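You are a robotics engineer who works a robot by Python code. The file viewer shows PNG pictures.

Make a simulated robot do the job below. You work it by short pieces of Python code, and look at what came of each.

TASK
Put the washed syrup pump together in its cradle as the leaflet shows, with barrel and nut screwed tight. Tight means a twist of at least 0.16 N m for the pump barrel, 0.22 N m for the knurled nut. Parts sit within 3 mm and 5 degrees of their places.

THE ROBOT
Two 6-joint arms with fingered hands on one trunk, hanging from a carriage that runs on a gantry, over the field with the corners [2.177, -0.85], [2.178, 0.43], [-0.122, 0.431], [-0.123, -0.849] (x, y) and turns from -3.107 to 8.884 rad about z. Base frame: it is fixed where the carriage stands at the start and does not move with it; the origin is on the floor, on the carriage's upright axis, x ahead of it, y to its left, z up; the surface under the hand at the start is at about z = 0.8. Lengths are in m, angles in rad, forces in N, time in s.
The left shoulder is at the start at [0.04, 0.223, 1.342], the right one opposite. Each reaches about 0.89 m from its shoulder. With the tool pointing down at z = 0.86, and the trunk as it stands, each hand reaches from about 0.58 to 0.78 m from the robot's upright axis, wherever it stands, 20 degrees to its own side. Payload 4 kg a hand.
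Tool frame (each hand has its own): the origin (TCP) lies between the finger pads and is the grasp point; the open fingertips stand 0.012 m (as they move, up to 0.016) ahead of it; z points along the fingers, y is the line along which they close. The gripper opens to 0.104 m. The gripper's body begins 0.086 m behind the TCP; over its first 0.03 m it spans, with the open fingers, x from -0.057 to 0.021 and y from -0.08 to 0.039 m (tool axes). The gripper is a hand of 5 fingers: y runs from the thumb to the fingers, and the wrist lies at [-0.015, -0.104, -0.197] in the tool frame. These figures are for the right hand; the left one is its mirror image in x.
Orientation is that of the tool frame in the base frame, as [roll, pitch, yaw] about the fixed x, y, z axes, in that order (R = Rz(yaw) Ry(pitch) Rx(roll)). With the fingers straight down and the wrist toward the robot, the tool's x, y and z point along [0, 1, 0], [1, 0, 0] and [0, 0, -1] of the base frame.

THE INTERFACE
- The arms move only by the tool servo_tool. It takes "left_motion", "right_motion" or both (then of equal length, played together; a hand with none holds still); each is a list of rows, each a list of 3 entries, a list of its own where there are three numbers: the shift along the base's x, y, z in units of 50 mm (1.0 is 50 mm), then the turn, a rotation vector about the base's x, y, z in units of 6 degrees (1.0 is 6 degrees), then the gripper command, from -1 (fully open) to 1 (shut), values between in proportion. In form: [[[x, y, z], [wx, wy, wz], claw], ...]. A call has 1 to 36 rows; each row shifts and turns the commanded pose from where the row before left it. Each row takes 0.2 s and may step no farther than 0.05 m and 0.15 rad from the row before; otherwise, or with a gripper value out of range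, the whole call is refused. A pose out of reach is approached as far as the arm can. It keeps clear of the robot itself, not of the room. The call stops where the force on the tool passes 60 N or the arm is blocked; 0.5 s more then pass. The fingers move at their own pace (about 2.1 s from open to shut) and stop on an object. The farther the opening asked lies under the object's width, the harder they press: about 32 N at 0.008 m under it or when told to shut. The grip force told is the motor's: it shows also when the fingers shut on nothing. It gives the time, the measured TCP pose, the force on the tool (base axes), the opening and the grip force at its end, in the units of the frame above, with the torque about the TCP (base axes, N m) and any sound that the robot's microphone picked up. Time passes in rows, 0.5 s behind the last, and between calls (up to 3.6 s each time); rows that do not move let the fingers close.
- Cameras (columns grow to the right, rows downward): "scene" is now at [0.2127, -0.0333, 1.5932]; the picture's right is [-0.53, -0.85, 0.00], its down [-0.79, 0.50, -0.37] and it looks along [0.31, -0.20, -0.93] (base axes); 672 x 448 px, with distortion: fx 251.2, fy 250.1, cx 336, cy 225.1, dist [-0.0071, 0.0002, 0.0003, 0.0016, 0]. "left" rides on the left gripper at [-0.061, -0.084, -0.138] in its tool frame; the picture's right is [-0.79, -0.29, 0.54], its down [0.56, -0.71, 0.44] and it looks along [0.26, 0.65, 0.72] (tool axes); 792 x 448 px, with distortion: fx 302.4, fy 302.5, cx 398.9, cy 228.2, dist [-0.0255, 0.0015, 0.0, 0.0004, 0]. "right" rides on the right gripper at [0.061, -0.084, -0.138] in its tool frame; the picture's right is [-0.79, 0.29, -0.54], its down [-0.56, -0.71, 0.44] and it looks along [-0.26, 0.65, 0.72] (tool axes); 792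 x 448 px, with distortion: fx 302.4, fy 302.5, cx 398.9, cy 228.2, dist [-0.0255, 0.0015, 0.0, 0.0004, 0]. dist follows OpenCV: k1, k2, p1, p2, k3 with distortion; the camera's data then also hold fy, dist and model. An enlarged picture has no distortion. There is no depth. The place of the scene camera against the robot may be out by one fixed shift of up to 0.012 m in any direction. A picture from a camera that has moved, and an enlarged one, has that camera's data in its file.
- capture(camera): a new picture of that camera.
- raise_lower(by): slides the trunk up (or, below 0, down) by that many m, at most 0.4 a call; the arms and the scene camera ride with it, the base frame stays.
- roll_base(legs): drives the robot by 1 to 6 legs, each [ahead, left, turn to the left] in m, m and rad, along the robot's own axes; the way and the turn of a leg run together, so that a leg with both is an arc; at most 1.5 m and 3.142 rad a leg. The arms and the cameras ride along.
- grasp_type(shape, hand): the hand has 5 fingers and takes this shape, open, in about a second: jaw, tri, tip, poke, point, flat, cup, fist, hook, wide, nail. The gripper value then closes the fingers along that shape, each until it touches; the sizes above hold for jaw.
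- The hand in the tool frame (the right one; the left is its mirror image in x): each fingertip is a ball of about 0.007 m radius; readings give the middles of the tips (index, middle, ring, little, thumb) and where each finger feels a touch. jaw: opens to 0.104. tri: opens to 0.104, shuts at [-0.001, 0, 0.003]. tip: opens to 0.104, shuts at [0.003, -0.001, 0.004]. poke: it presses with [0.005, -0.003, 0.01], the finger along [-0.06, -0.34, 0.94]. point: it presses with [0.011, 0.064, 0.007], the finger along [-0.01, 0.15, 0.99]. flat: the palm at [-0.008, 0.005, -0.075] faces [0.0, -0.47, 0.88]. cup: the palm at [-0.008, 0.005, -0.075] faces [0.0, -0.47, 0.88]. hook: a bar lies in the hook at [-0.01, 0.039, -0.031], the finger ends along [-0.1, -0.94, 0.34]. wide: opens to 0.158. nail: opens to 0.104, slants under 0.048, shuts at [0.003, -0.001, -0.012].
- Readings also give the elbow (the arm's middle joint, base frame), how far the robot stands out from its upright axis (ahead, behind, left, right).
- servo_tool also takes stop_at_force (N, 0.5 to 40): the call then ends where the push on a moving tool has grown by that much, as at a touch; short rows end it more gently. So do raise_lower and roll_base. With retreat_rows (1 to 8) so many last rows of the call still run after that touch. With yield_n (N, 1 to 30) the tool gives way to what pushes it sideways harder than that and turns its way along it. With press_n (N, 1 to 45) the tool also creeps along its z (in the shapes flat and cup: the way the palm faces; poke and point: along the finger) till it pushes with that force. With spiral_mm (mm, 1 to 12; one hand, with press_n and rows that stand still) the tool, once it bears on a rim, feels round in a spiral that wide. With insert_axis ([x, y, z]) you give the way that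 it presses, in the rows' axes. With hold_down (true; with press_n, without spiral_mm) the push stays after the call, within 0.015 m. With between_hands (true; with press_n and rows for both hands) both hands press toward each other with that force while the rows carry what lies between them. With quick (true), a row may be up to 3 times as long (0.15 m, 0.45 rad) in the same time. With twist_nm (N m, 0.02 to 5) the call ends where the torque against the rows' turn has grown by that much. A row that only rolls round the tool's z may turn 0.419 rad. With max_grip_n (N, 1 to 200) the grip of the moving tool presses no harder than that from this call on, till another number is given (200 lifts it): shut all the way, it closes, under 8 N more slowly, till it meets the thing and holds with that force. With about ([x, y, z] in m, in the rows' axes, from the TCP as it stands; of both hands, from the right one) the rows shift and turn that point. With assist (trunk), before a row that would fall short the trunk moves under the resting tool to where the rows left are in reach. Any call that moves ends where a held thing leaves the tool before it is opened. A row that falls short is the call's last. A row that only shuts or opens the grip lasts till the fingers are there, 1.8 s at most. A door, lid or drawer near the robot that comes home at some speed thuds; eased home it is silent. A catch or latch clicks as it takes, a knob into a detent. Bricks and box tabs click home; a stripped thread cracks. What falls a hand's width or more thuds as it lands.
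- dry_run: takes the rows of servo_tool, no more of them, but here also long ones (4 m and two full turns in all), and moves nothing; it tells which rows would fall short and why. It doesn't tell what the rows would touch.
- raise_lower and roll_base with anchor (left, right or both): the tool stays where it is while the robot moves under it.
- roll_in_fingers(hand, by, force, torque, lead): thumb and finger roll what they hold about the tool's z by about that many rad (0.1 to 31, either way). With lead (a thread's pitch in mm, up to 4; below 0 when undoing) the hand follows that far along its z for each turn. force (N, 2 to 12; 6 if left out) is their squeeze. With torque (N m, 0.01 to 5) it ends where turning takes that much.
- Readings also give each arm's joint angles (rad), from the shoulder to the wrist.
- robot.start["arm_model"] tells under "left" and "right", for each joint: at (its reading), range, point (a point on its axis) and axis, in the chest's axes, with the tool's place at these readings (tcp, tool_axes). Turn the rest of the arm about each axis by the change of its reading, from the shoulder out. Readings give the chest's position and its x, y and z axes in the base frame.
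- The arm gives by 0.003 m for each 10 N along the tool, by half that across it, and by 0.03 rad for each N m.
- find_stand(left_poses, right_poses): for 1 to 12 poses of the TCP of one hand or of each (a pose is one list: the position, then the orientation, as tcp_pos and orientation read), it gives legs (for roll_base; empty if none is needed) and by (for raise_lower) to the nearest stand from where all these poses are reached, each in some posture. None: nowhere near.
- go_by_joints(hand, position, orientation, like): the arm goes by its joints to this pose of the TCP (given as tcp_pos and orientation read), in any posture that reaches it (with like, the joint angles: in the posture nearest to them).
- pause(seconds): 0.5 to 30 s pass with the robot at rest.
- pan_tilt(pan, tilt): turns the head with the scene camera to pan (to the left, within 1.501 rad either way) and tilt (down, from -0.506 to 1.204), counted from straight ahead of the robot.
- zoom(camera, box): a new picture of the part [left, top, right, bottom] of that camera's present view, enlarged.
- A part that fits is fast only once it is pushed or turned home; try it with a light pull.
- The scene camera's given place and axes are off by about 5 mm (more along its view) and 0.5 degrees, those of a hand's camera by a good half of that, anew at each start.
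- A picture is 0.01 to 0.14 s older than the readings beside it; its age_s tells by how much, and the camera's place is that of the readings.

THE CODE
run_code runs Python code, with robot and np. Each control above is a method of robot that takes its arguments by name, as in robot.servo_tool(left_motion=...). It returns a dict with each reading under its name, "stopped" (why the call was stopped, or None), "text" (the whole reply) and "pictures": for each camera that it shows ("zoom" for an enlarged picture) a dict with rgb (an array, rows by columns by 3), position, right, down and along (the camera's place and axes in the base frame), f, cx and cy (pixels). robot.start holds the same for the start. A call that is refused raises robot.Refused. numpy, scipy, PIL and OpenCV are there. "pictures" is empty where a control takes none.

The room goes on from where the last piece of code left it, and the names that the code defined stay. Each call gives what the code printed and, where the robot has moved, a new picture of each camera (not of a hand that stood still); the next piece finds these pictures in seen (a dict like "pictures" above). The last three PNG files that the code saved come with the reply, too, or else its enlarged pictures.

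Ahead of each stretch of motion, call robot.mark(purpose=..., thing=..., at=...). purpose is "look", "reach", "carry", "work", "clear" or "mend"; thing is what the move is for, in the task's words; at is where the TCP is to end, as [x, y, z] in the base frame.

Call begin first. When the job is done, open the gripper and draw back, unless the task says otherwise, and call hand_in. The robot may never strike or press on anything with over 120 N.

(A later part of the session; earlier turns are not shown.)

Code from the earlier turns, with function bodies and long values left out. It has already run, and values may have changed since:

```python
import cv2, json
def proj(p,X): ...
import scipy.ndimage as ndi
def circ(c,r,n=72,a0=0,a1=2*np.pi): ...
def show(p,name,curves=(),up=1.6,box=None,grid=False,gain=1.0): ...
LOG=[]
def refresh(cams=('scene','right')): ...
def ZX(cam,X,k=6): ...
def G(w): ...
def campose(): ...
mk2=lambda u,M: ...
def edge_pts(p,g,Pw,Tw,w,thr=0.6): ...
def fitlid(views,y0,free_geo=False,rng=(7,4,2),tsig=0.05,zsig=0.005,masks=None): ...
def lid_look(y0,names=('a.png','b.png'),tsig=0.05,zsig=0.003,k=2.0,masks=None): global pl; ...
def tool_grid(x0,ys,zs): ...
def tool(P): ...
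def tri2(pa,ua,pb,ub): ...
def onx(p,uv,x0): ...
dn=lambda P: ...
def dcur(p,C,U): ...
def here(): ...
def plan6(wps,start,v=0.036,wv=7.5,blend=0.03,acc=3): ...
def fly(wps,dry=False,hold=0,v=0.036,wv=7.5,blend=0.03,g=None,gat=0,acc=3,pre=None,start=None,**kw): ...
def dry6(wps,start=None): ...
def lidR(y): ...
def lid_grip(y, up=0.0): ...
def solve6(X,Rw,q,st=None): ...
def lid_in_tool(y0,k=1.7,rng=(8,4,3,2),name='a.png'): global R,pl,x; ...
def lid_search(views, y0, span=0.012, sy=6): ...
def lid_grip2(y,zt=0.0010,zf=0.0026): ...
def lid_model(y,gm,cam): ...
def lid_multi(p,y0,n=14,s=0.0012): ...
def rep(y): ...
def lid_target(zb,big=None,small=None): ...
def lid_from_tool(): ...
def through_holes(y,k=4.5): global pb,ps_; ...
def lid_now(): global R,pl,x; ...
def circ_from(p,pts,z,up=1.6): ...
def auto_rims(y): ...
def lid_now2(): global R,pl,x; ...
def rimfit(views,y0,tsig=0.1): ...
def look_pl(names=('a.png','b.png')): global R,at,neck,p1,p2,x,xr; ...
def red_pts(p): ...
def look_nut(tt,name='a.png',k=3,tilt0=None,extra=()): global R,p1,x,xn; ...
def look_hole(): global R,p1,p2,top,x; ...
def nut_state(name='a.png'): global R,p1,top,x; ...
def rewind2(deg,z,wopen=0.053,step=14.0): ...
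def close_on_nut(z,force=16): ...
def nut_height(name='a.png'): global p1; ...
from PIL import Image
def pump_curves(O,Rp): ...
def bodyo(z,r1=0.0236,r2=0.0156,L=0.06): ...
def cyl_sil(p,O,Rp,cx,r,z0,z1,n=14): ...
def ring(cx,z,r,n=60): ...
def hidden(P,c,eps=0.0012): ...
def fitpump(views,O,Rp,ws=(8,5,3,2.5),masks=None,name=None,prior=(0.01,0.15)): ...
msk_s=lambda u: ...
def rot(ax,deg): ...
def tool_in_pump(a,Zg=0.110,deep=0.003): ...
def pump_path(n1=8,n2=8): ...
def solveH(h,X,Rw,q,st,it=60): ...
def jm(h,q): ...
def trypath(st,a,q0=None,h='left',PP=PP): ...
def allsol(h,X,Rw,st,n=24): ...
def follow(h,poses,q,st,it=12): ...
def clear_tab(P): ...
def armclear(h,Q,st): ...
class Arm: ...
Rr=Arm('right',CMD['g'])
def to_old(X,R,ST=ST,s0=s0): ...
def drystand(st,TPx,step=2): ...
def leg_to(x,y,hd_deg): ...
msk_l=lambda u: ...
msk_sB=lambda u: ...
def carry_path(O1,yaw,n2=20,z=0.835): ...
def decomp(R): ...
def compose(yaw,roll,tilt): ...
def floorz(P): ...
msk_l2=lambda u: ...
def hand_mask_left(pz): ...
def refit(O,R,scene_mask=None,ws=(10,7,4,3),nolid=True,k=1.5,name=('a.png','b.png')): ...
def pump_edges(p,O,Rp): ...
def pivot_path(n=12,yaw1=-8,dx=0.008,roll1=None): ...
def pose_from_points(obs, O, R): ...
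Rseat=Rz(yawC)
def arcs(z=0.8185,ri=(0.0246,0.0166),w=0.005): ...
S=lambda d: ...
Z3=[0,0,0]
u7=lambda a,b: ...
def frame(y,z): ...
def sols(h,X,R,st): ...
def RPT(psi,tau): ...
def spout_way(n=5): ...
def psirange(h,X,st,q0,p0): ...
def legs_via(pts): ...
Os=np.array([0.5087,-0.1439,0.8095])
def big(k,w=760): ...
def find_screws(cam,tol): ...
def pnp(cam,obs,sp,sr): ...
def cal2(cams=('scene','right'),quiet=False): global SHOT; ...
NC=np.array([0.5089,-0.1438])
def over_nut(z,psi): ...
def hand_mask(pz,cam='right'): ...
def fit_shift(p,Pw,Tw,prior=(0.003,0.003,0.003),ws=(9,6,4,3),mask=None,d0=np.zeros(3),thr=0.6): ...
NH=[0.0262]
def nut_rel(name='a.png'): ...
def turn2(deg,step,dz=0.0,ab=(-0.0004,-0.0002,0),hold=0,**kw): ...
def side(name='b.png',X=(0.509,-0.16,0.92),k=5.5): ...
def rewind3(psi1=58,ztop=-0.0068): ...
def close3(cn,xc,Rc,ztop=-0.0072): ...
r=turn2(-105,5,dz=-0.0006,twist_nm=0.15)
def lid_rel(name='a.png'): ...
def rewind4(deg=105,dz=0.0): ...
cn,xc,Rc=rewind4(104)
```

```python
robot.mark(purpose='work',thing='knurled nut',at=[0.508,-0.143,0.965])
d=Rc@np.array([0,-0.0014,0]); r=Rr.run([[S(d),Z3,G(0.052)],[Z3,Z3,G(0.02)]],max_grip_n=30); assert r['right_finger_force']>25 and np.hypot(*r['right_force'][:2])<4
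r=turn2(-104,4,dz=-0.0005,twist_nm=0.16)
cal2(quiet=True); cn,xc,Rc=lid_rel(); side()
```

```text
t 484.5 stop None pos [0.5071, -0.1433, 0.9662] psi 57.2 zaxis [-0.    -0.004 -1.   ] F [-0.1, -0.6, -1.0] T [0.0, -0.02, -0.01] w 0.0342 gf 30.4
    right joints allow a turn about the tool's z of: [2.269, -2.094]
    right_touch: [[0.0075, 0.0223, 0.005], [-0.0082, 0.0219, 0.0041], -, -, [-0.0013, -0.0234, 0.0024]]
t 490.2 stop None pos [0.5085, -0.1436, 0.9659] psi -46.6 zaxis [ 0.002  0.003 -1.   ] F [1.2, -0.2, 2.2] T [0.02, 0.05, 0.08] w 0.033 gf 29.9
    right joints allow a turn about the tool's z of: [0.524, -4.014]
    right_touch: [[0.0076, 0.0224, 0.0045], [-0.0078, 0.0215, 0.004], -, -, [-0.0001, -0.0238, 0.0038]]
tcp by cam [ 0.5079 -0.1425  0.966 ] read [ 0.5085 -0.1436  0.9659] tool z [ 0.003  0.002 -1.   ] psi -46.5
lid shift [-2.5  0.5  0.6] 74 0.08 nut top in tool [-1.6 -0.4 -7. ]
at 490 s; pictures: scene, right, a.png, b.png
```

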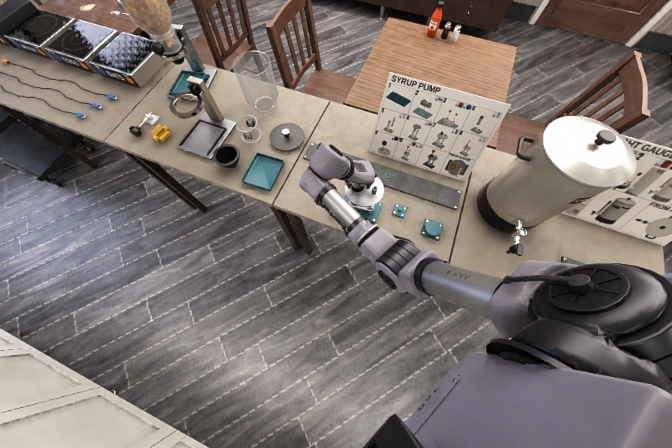

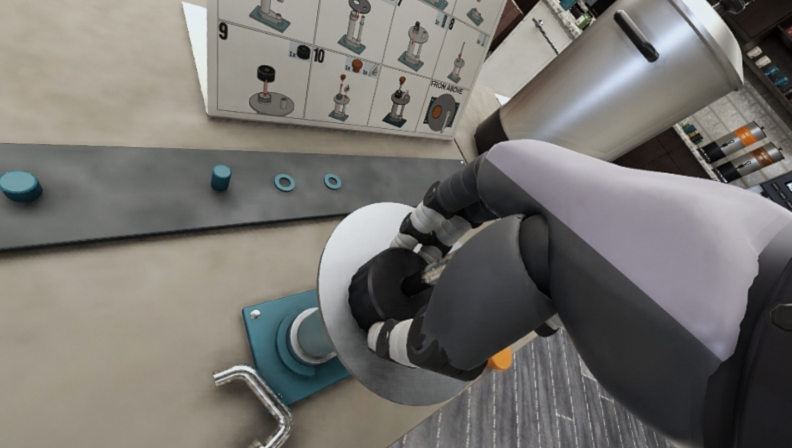

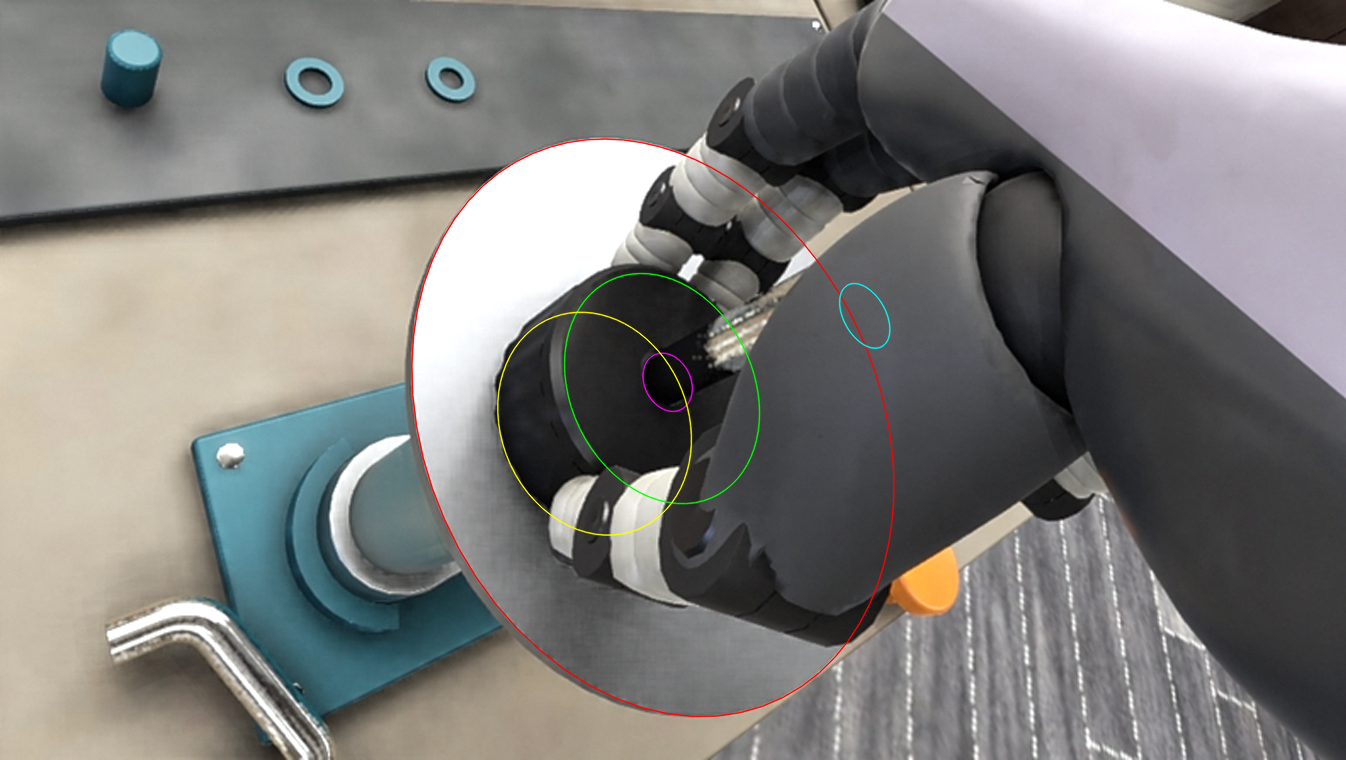

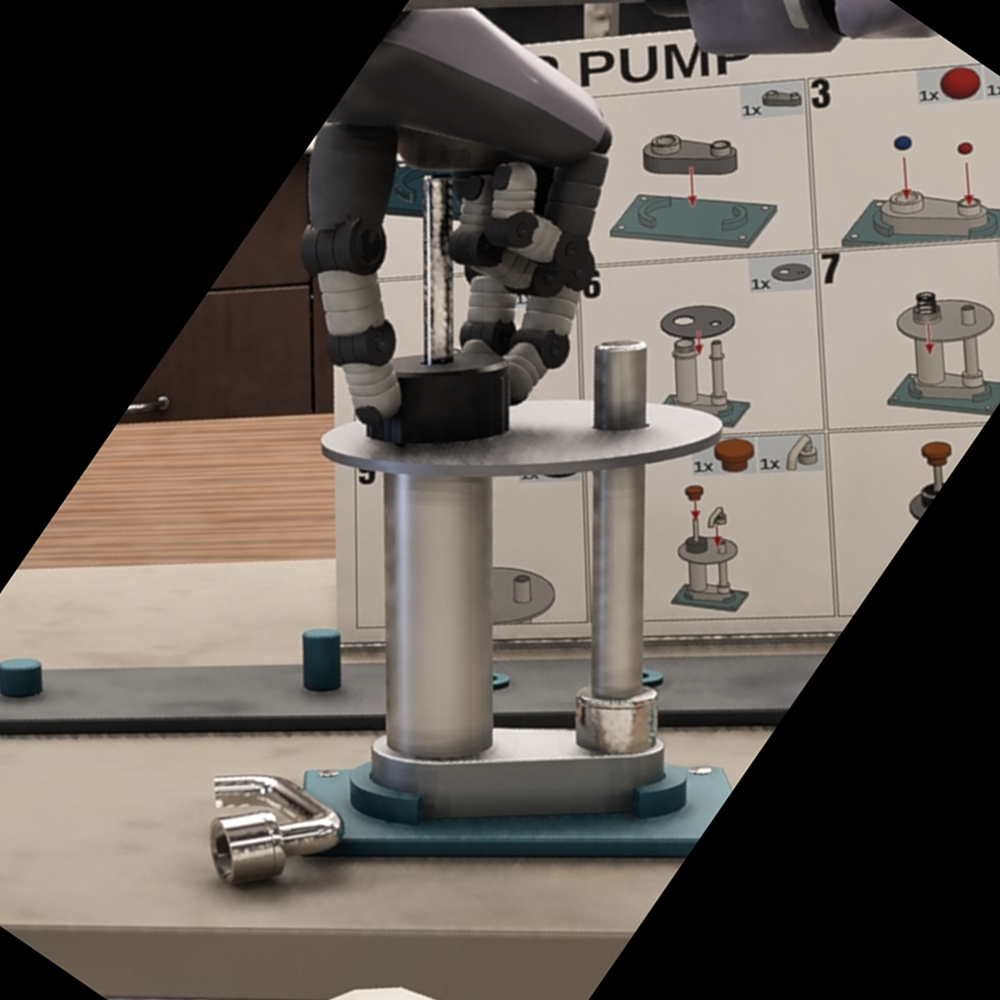

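```python
robot.mark(purpose='reach',thing='knurled nut',at=[0.508,-0.143,0.965])
cn,xc,Rc=rewind4(90)
for l in LOG:
    if l.get('stopped') and 'torque' in str(l['stopped']): print(l['clock'],l['right_torque'],l['stopped'][:160])
```

```text
t 491.7 stop None pos [0.5081, -0.1436, 0.9638] psi -47.0 zaxis [ 0.001  0.002 -1.   ] F [0.2, 0.4, 0.1] T [-0.01, 0.02, 0.0] w 0.0591 gf 0.0
    right joints allow a turn about the tool's z of: [0.524, -4.014]
    right_mean force: [0.67, -0.06, 0.78]
    tips [[0.0091, 0.036, 0.0038], [-0.0096, 0.0363, 0.0047], [-0.0261, -0.0073, -0.0557], [-0.0422, -0.0095, -0.0622], [0.0004, -0.0365, 0.0032]]
t 493.9 stop None pos [0.506, -0.1432, 0.9653] psi 43.2 zaxis [ 0.005 -0.002 -1.   ] F [0.6, -0.1, 0.0] T [-0.03, -0.04, -0.01] w 0.0589 gf 0.1
    right joints allow a turn about the tool's z of: [2.094, -2.443]
tcp by cam [ 0.5062 -0.1434  0.9643] read [ 0.506  -0.1432  0.9653] tool z [ 0.005 -0.002 -1.   ] psi 43.1
lid shift [-0.9  0.  -0.9] 59 0.08 nut top in tool [-1.6  1.1 -7.1]
209.6 [0.02, 0.01, 0.26] stopped in row 5 (right hand): the torque grew by the amount asked; the commanded pose is now the measured one
at 494 s; pictures: scene, right, a.png
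```

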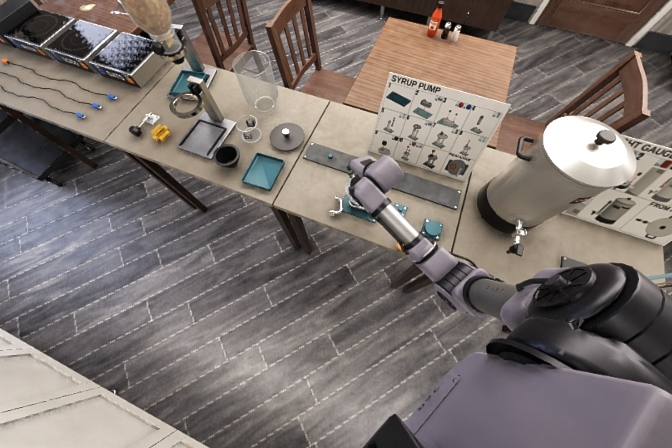

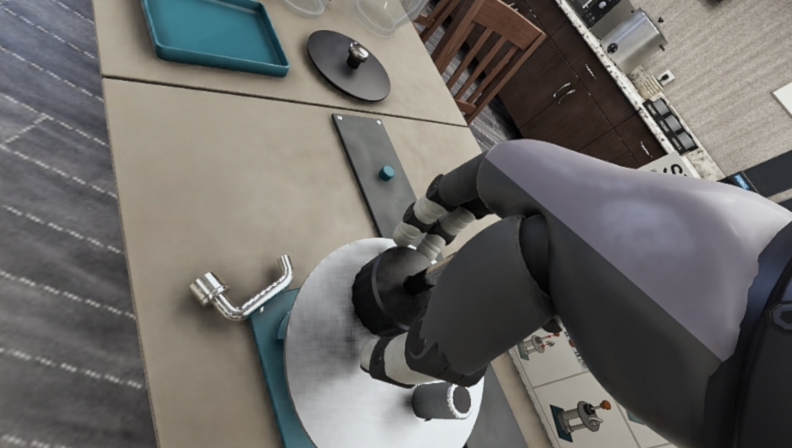

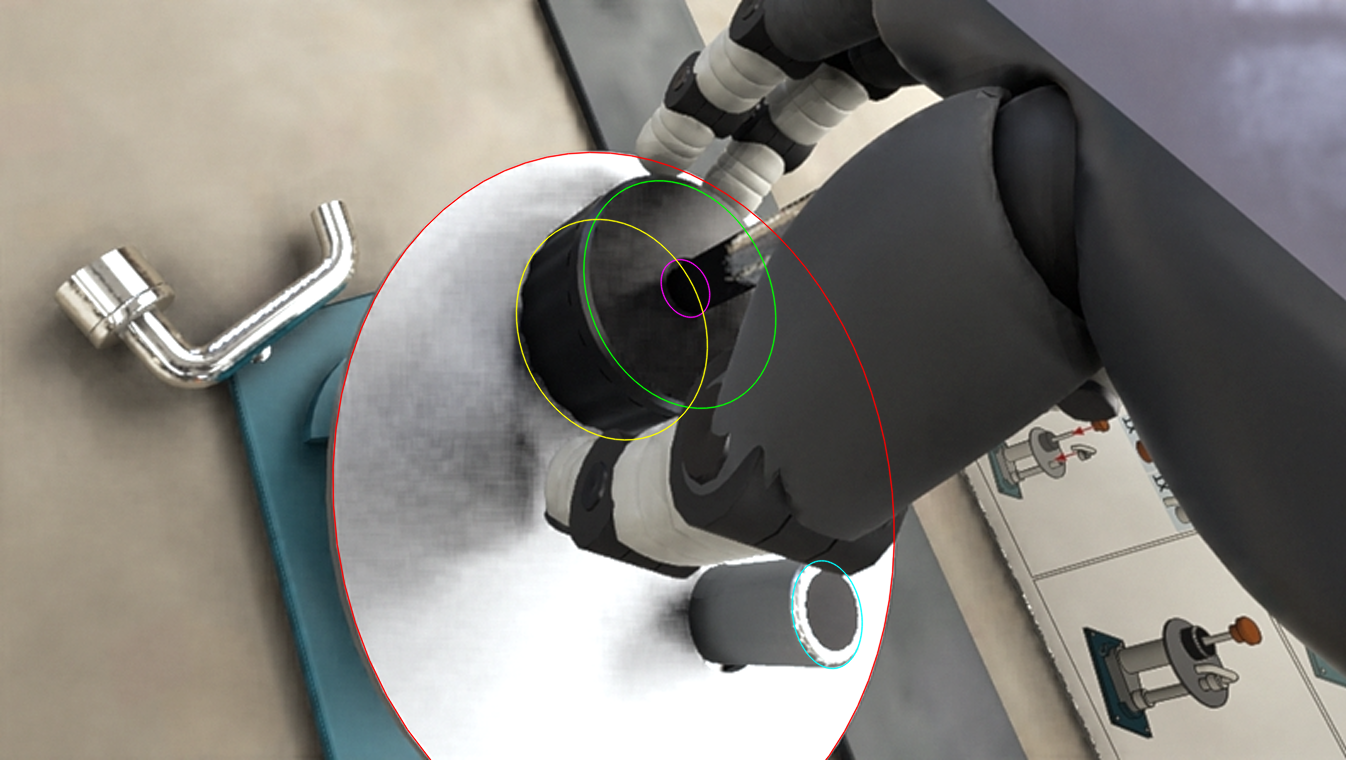

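```python
robot.mark(purpose='work',thing='knurled nut',at=[0.508,-0.143,0.965])
d=Rc@np.array([-0.0004,0.001,0]); r=Rr.run([[S(d),Z3,G(0.052)],[Z3,Z3,G(0.02)]],max_grip_n=32); assert r['right_finger_force']>25 and np.hypot(*r['right_force'][:2])<4
r=turn2(-90,3,dz=-0.0003,twist_nm=0.26)
cal2(quiet=True); cn,xc,Rc=lid_rel(); side()
```

```text
t 495.6 stop None pos [0.5067, -0.1424, 0.9658] psi 42.9 zaxis [ 0.002 -0.002 -1.   ] F [0.0, 0.2, 0.5] T [-0.04, 0.04, -0.04] w 0.0342 gf 31.9
    right joints allow a turn about the tool's z of: [2.094, -2.443]
    right_touch: [[0.0068, 0.0237, 0.0038], [-0.0076, 0.0229, 0.0041], -, -, [-0.0005, -0.0237, 0.0032]]
t 502.1 stop None pos [0.5091, -0.1436, 0.9652] psi -46.5 zaxis [ 0.001  0.003 -1.   ] F [0.2, -0.6, -0.2] T [0.0, -0.01, 0.04] w 0.0336 gf 31.8
    right joints allow a turn about the tool's z of: [0.524, -4.014]
    right_touch: [[0.0078, 0.0231, 0.0034], [-0.0087, 0.0222, 0.004], -, -, [0.0007, -0.0231, 0.0025]]
tcp by cam [ 0.509  -0.1427  0.9652] read [ 0.5091 -0.1436  0.9652] tool z [-0.003  0.003 -1.   ] psi -46.6
lid shift [-1.3 -0.2 -0.2] 75 0.09 nut top in tool [-1.9  0.  -7. ]
at 502 s; pictures: scene, right, a.png, b.png
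```

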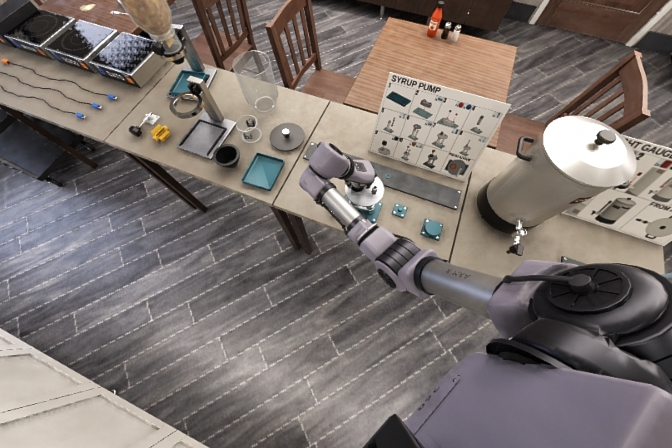

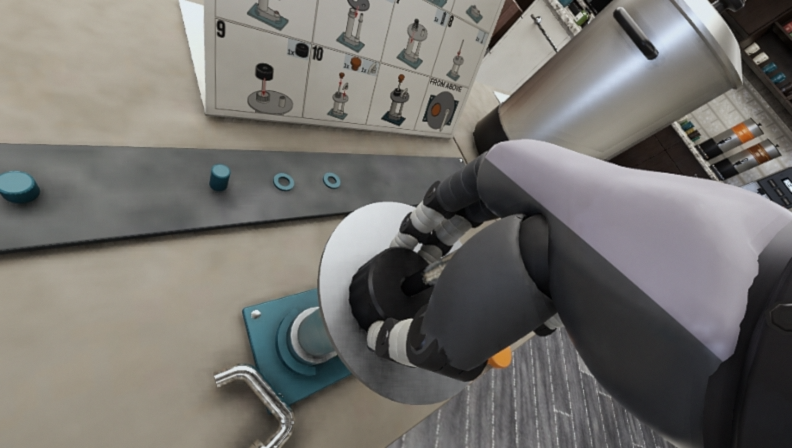

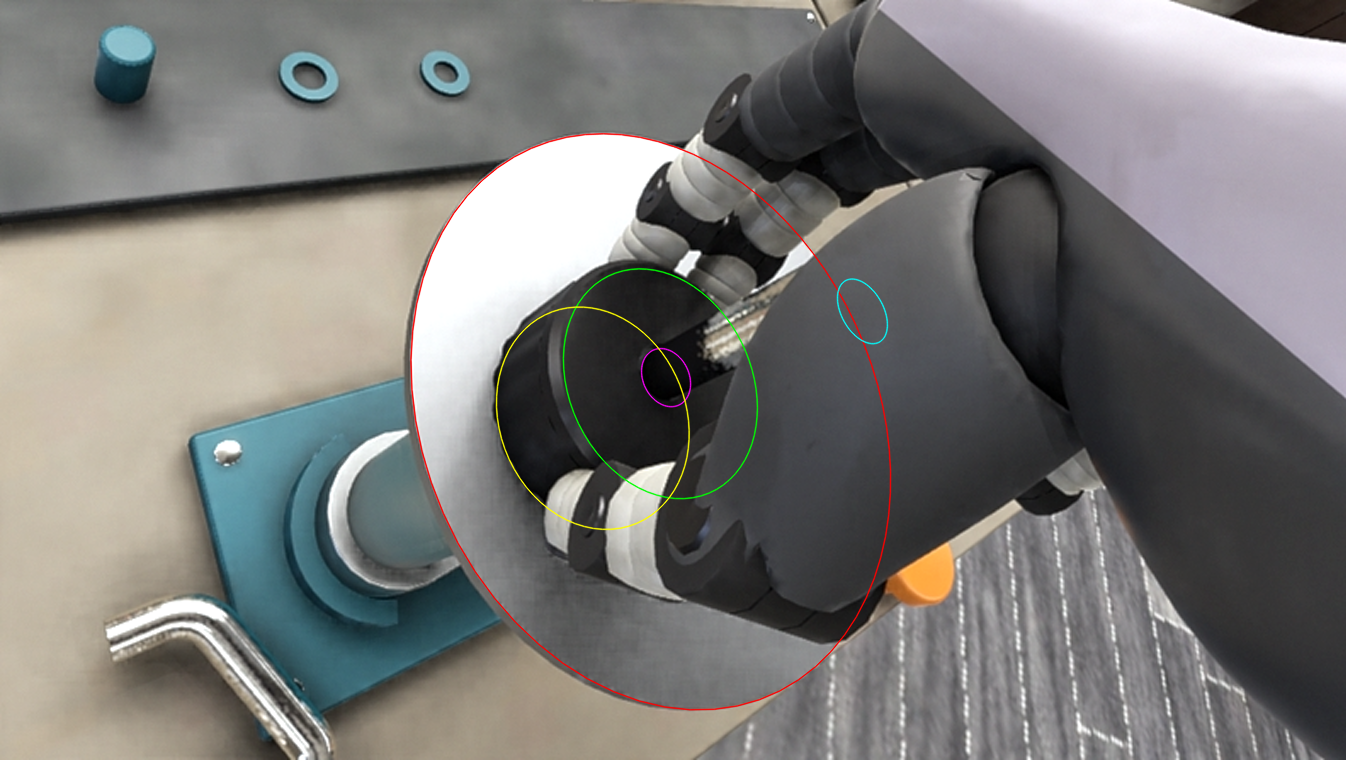

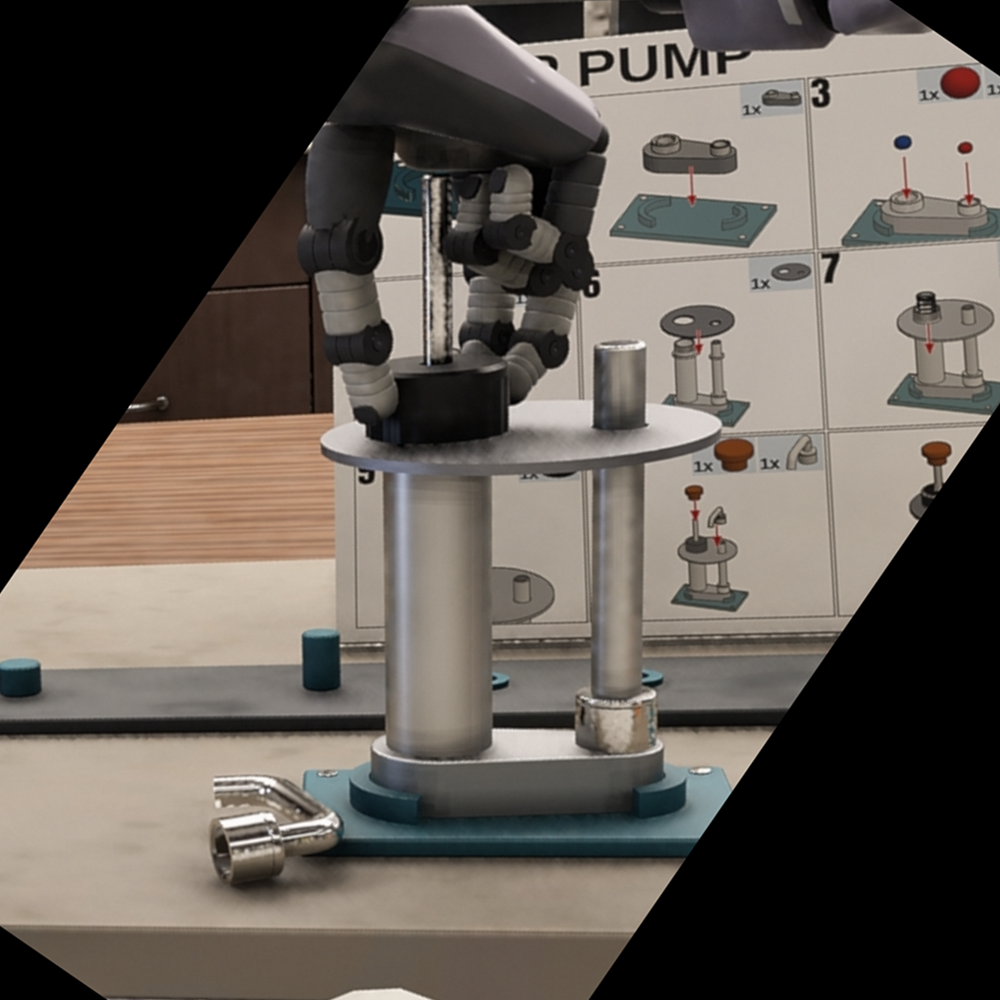

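```python
def gap(name='a.png'):
    refresh(('left',)); p=ZX('left',np.array([0.509,-0.165,0.955]),6); cam=np.array(p['position']); lc=np.array([0.5087,-0.1699,0.947])
    P,T=ring(0,0,0.066,120); near=(P[:,:2]@(cam-lc)[:2])>0.066**2*1.3; P=P+lc; P=np.vstack([P,P[near]-[0,0,0.004]]); T=np.vstack([T,T[near]])
    v=~hidden((P-Os)@Rseat,(cam-Os)@Rseat); P,T=P[v],T[v]; g=cv2.GaussianBlur(np.asarray(p['rgb']).astype(np.float32),(0,0),0.8); best=None
    for d0 in [np.array([0,a,b])*0.001 for a in(-2,0,2) for b in(-3,-1.5,0,1.5)]:
        dl,n1,e1=fit_shift(p,P,T,prior=(0.0005,0.004,0.004),ws=(3,2,2),d0=d0)
        ok,Q,n,u=edge_pts(p,g,P+dl,T,2,0.6); sc=np.exp(-(((u-Q)*n).sum(1)[ok])**2/0.3).sum()
        if best is None or sc>best[0]: best=(sc,dl)
    dl=best[1]; c=np.array([*NC,0.947])+dl; a0=np.arctan2(*(cam-c)[1::-1]); prof=[]
    zz=np.arange(-0.004,0.031,0.0001); gg=np.asarray(p['rgb']).astype(float).mean(2)
    for a in a0+np.radians(np.linspace(0,35,12)):
        u=proj(p,c+np.stack([0.0237*np.cos(a)+0*zz,0.0237*np.sin(a)+0*zz,zz],1)); prof.append(ndi.map_coordinates(gg,[u[:,1],u[:,0]],order=1))
    pr=np.mean(prof,0); d=np.gradient(ndi.gaussian_filter1d(pr,2)); lo=zz<0.008; hi=zz>0.018
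    print('shift',(dl*1000).round(1),'nut bottom edge %.2f mm, top edge %.2f mm over the lid'%(zz[lo][d[lo].argmin()]*1000,zz[hi][d[hi].argmax()]*1000))
    im=show(p,None,[circ(lc+dl,0.066),circ(c,0.0237)],up=4,gain=1.6); u=proj(p,c+[0,-0.01,0.005])*4; v=proj(p,c+[0,0,0.05])-proj(p,c)
    M=cv2.getRotationMatrix2D((float(u[0]),float(u[1])),np.degrees(np.arctan2(v[1],v[0]))+90,1); M[:,2]+=np.array([600,350])-u; Image.fromarray(cv2.warpAffine(im,M,(1300,700))).save(name)
gap()
```

```text
shift [-0.1  2.7 -1.2] nut bottom edge 0.60 mm, top edge 25.60 mm over the lid
at 502 s; pictures: a.png
```

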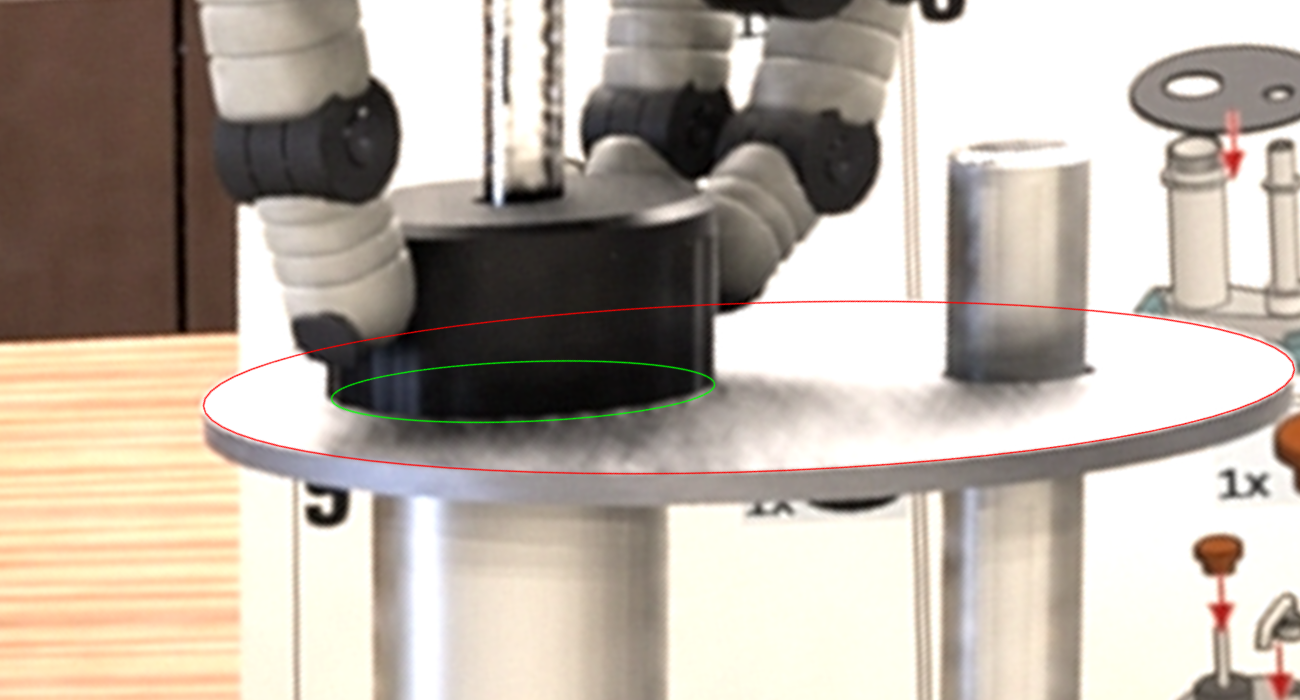

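```python
robot.mark(purpose='reach',thing='knurled nut',at=[0.508,-0.143,0.965])
cn,xc,Rc=rewind4(104)
```

```text
t 503.7 stop None pos [0.509, -0.1436, 0.9651] psi -46.5 zaxis [-0.001  0.004 -1.   ] F [0.3, -0.1, 0.0] T [-0.02, 0.01, 0.02] w 0.0593 gf 0.1
    right joints allow a turn about the tool's z of: [0.524, -4.014]
    right_mean force: [0.26, -0.09, 0.1]
    tips [[0.0095, 0.037, 0.0033], [-0.0102, 0.0377, 0.0041], [-0.0257, -0.0072, -0.0556], [-0.0419, -0.0099, -0.0615], [0.0004, -0.0377, 0.0035]]
t 506.2 stop None pos [0.5085, -0.1415, 0.9661] psi 57.4 zaxis [ 0.004 -0.001 -1.   ] F [-0.3, -0.5, 0.4] T [-0.01, -0.01, -0.01] w 0.0593 gf 0.1
    right joints allow a turn about the tool's z of: [2.269, -2.094]
tcp by cam [ 0.5072 -0.1421  0.9662] read [ 0.5085 -0.1415  0.9661] tool z [ 0.004  0.    -1.   ] psi 57.4
lid shift [-1.4  0.5  0.2] 47 0.07 nut top in tool [-0.9 -0.7 -6.4]
at 506 s; pictures: scene, right, a.png
```

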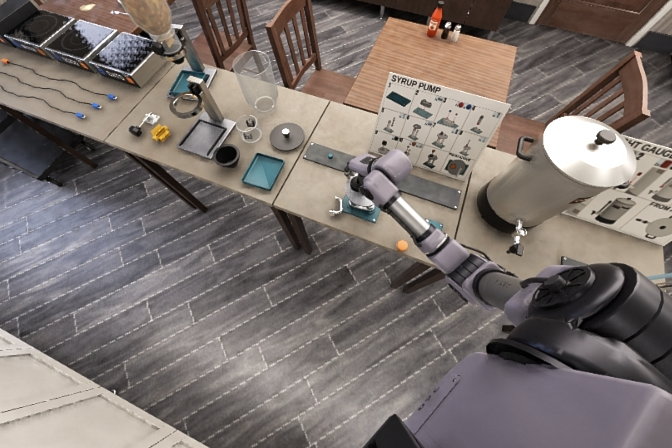

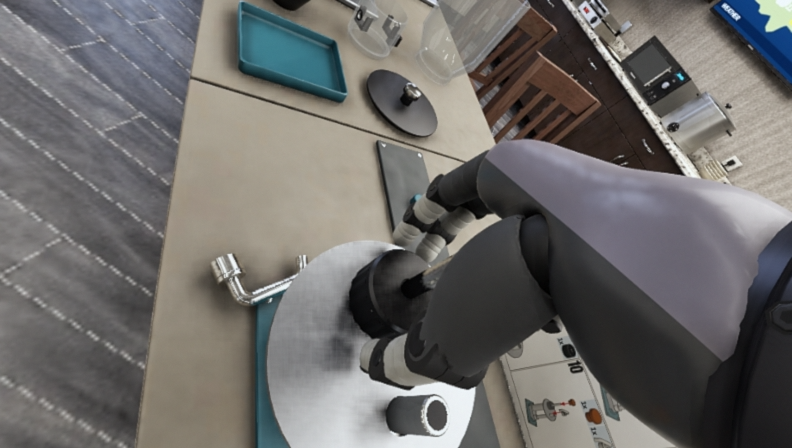

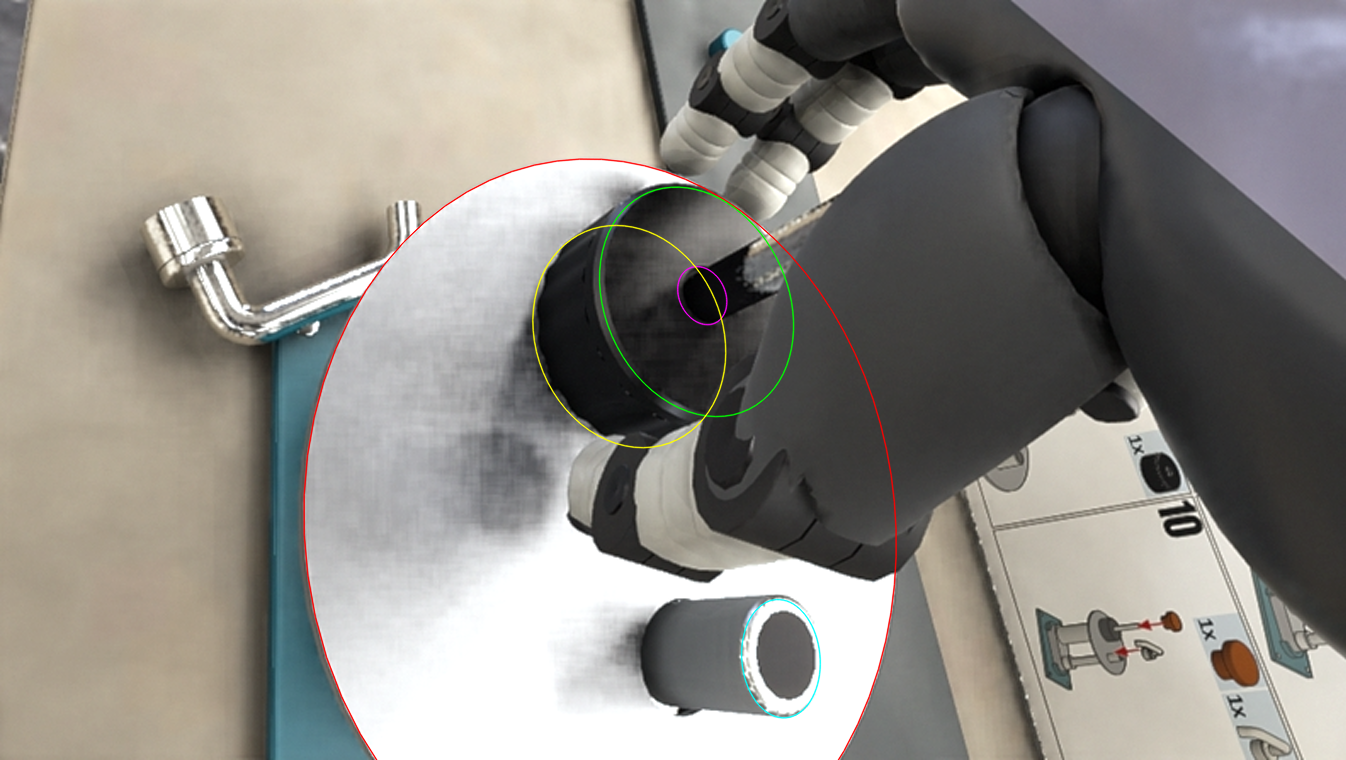

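```python
robot.mark(purpose='work',thing='knurled nut',at=[0.508,-0.143,0.965])
d=Rc@np.array([0,-0.0006,0.0005]); r=Rr.run([[S(d),Z3,G(0.052)],[Z3,Z3,G(0.02)]],max_grip_n=32); assert r['right_finger_force']>25 and np.hypot(*r['right_force'][:2])<4
r=turn2(-104,3.2,dz=-0.0004,twist_nm=0.26)
cal2(quiet=True); gap(); side()
```

```text
t 508.1 stop None pos [0.5062, -0.1419, 0.9666] psi 57.3 zaxis [ 0.001 -0.001 -1.   ] F [-1.1, -0.1, 1.2] T [0.01, 0.01, 0.0] w 0.0333 gf 31.7
    right joints allow a turn about the tool's z of: [2.269, -2.094]
    right_touch: [[0.0062, 0.0213, 0.0041], [-0.0104, 0.0224, 0.0036], -, -, [-0.0011, -0.023, 0.0031]]
t 515.3 stop None pos [0.509, -0.1433, 0.9646] psi -46.6 zaxis [-0.  0. -1.] F [1.4, 1.9, -0.9] T [0.0, -0.03, 0.06] w 0.0331 gf 31.6
    right joints allow a turn about the tool's z of: [0.524, -4.014]
    right_touch: [[0.0053, 0.022, 0.0045], [-0.0088, 0.0217, 0.0042], -, -, [-0.0006, -0.0232, 0.0031]]
tcp by cam [ 0.5083 -0.1431  0.9644] read [ 0.509  -0.1433  0.9646] tool z [-0.001  0.    -1.   ] psi -46.5
shift [-0.2  2.2 -1.7] nut bottom edge 0.50 mm, top edge 25.40 mm over the lid
at 515 s; pictures: scene, right, a.png, b.png
```

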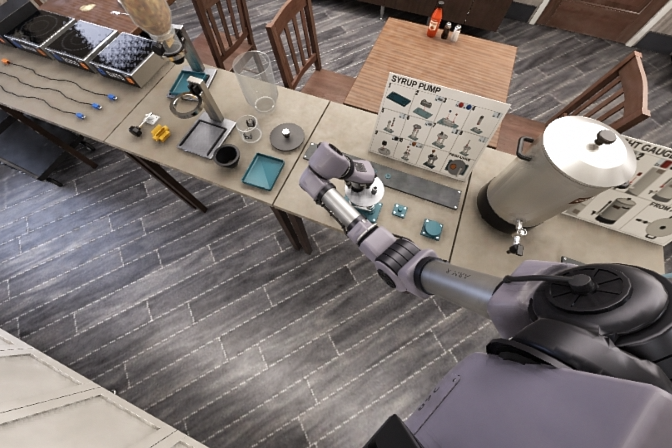

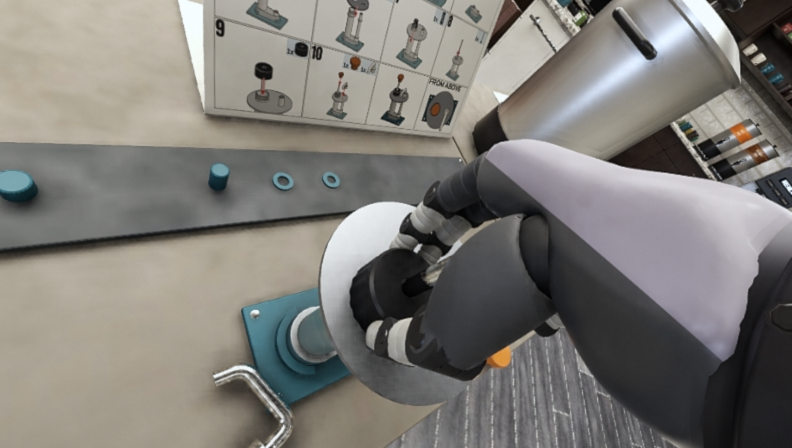

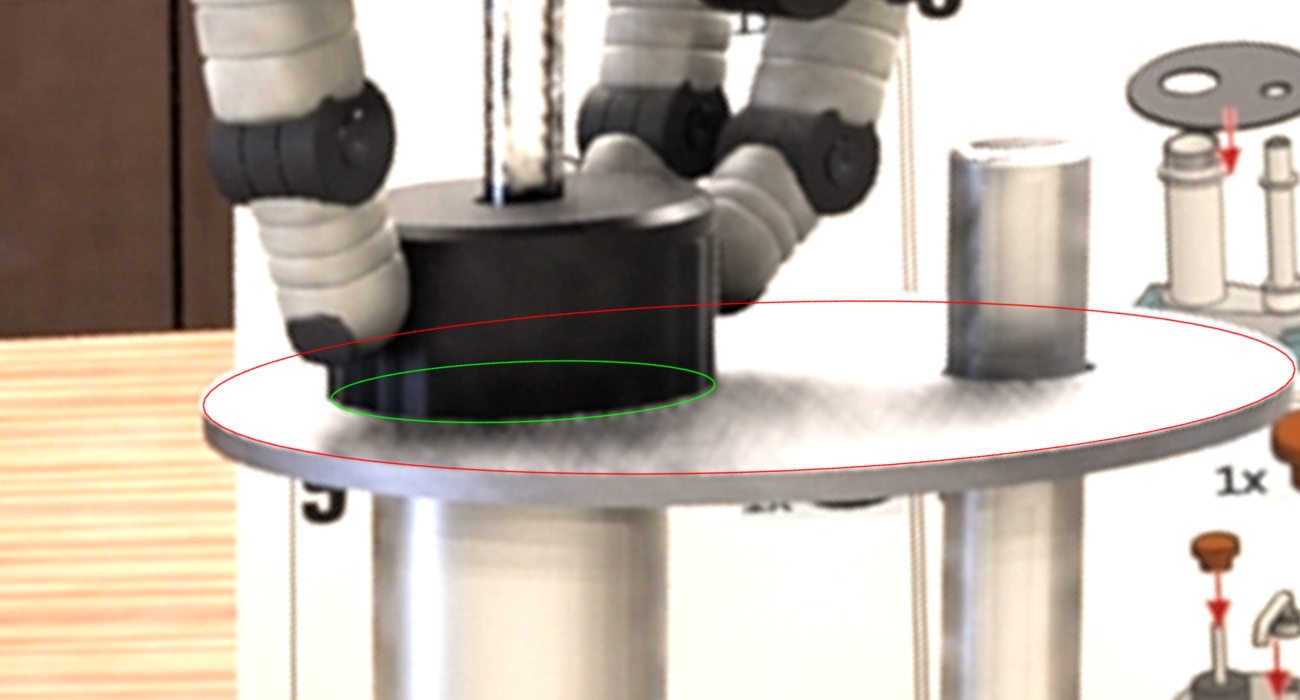

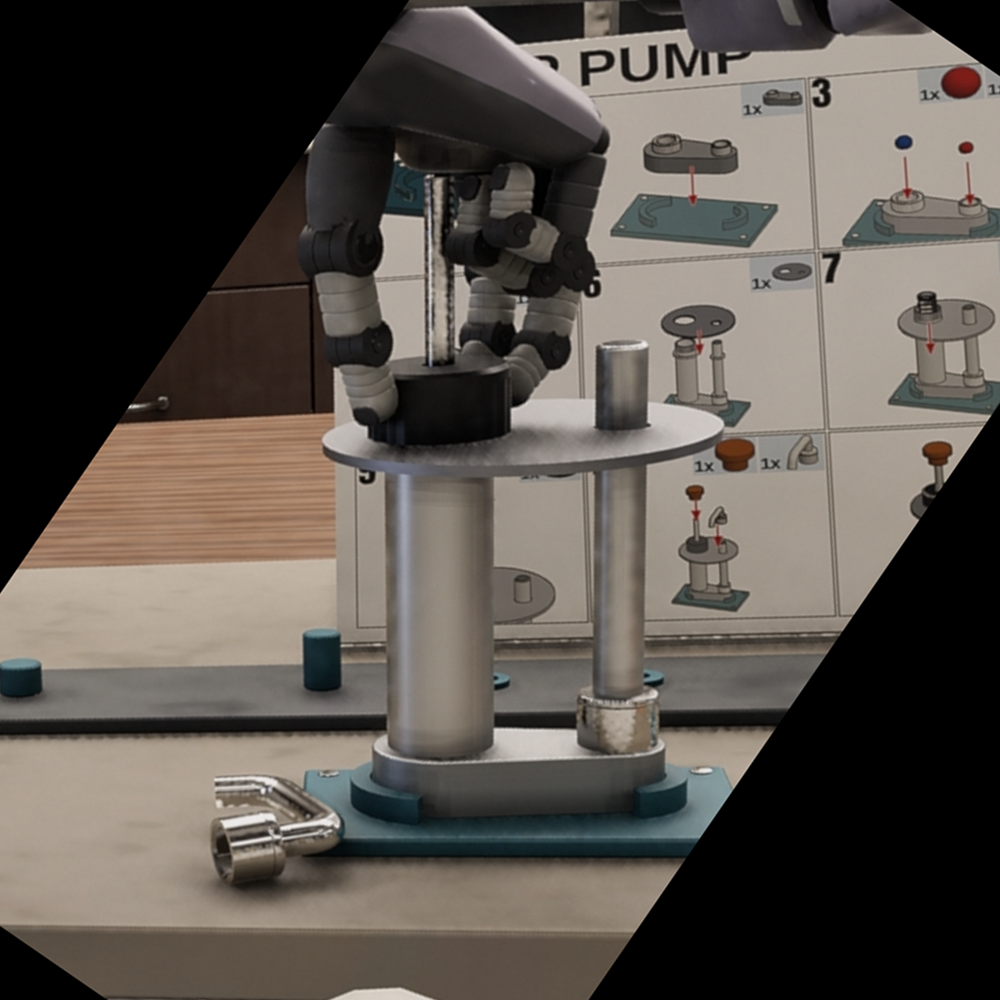

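```python
robot.mark(purpose='reach',thing='knurled nut',at=[0.508,-0.143,0.965])
cn,xc,Rc=rewind4(104); gap('b.png')
```

```text
t 517.0 stop None pos [0.5084, -0.1441, 0.9641] psi -46.6 zaxis [-0.001 -0.    -1.   ] F [-0.4, 0.6, -0.6] T [-0.02, -0.03, -0.03] w 0.0585 gf 0.1
    right joints allow a turn about the tool's z of: [0.524, -4.014]
    right_mean force: [0.73, 0.69, 0.12]
    tips [[0.0089, 0.0358, 0.0046], [-0.0095, 0.0376, 0.004], [-0.0261, -0.0071, -0.0559], [-0.0422, -0.0104, -0.0608], [0.0003, -0.037, 0.0029]]
t 519.5 stop None pos [0.5077, -0.1414, 0.9651] psi 57.4 zaxis [ 0.002  0.002 -1.   ] F [-0.4, -0.6, -0.1] T [-0.03, -0.02, -0.01] w 0.0584 gf 0.0
    right joints allow a turn about the tool's z of: [2.269, -2.094]
tcp by cam [ 0.5071 -0.1437  0.9652] read [ 0.5077 -0.1414  0.9651] tool z [ 0.002  0.001 -1.   ] psi 57.4
lid shift [-1.9 -0.7  1. ] 48 0.08 nut top in tool [-0.3 -0.7 -8.2]
shift [-0.1  2.6 -1. ] nut bottom edge 0.20 mm, top edge 30.50 mm over the lid
at 519 s; pictures: scene, right, a.png, b.png
```

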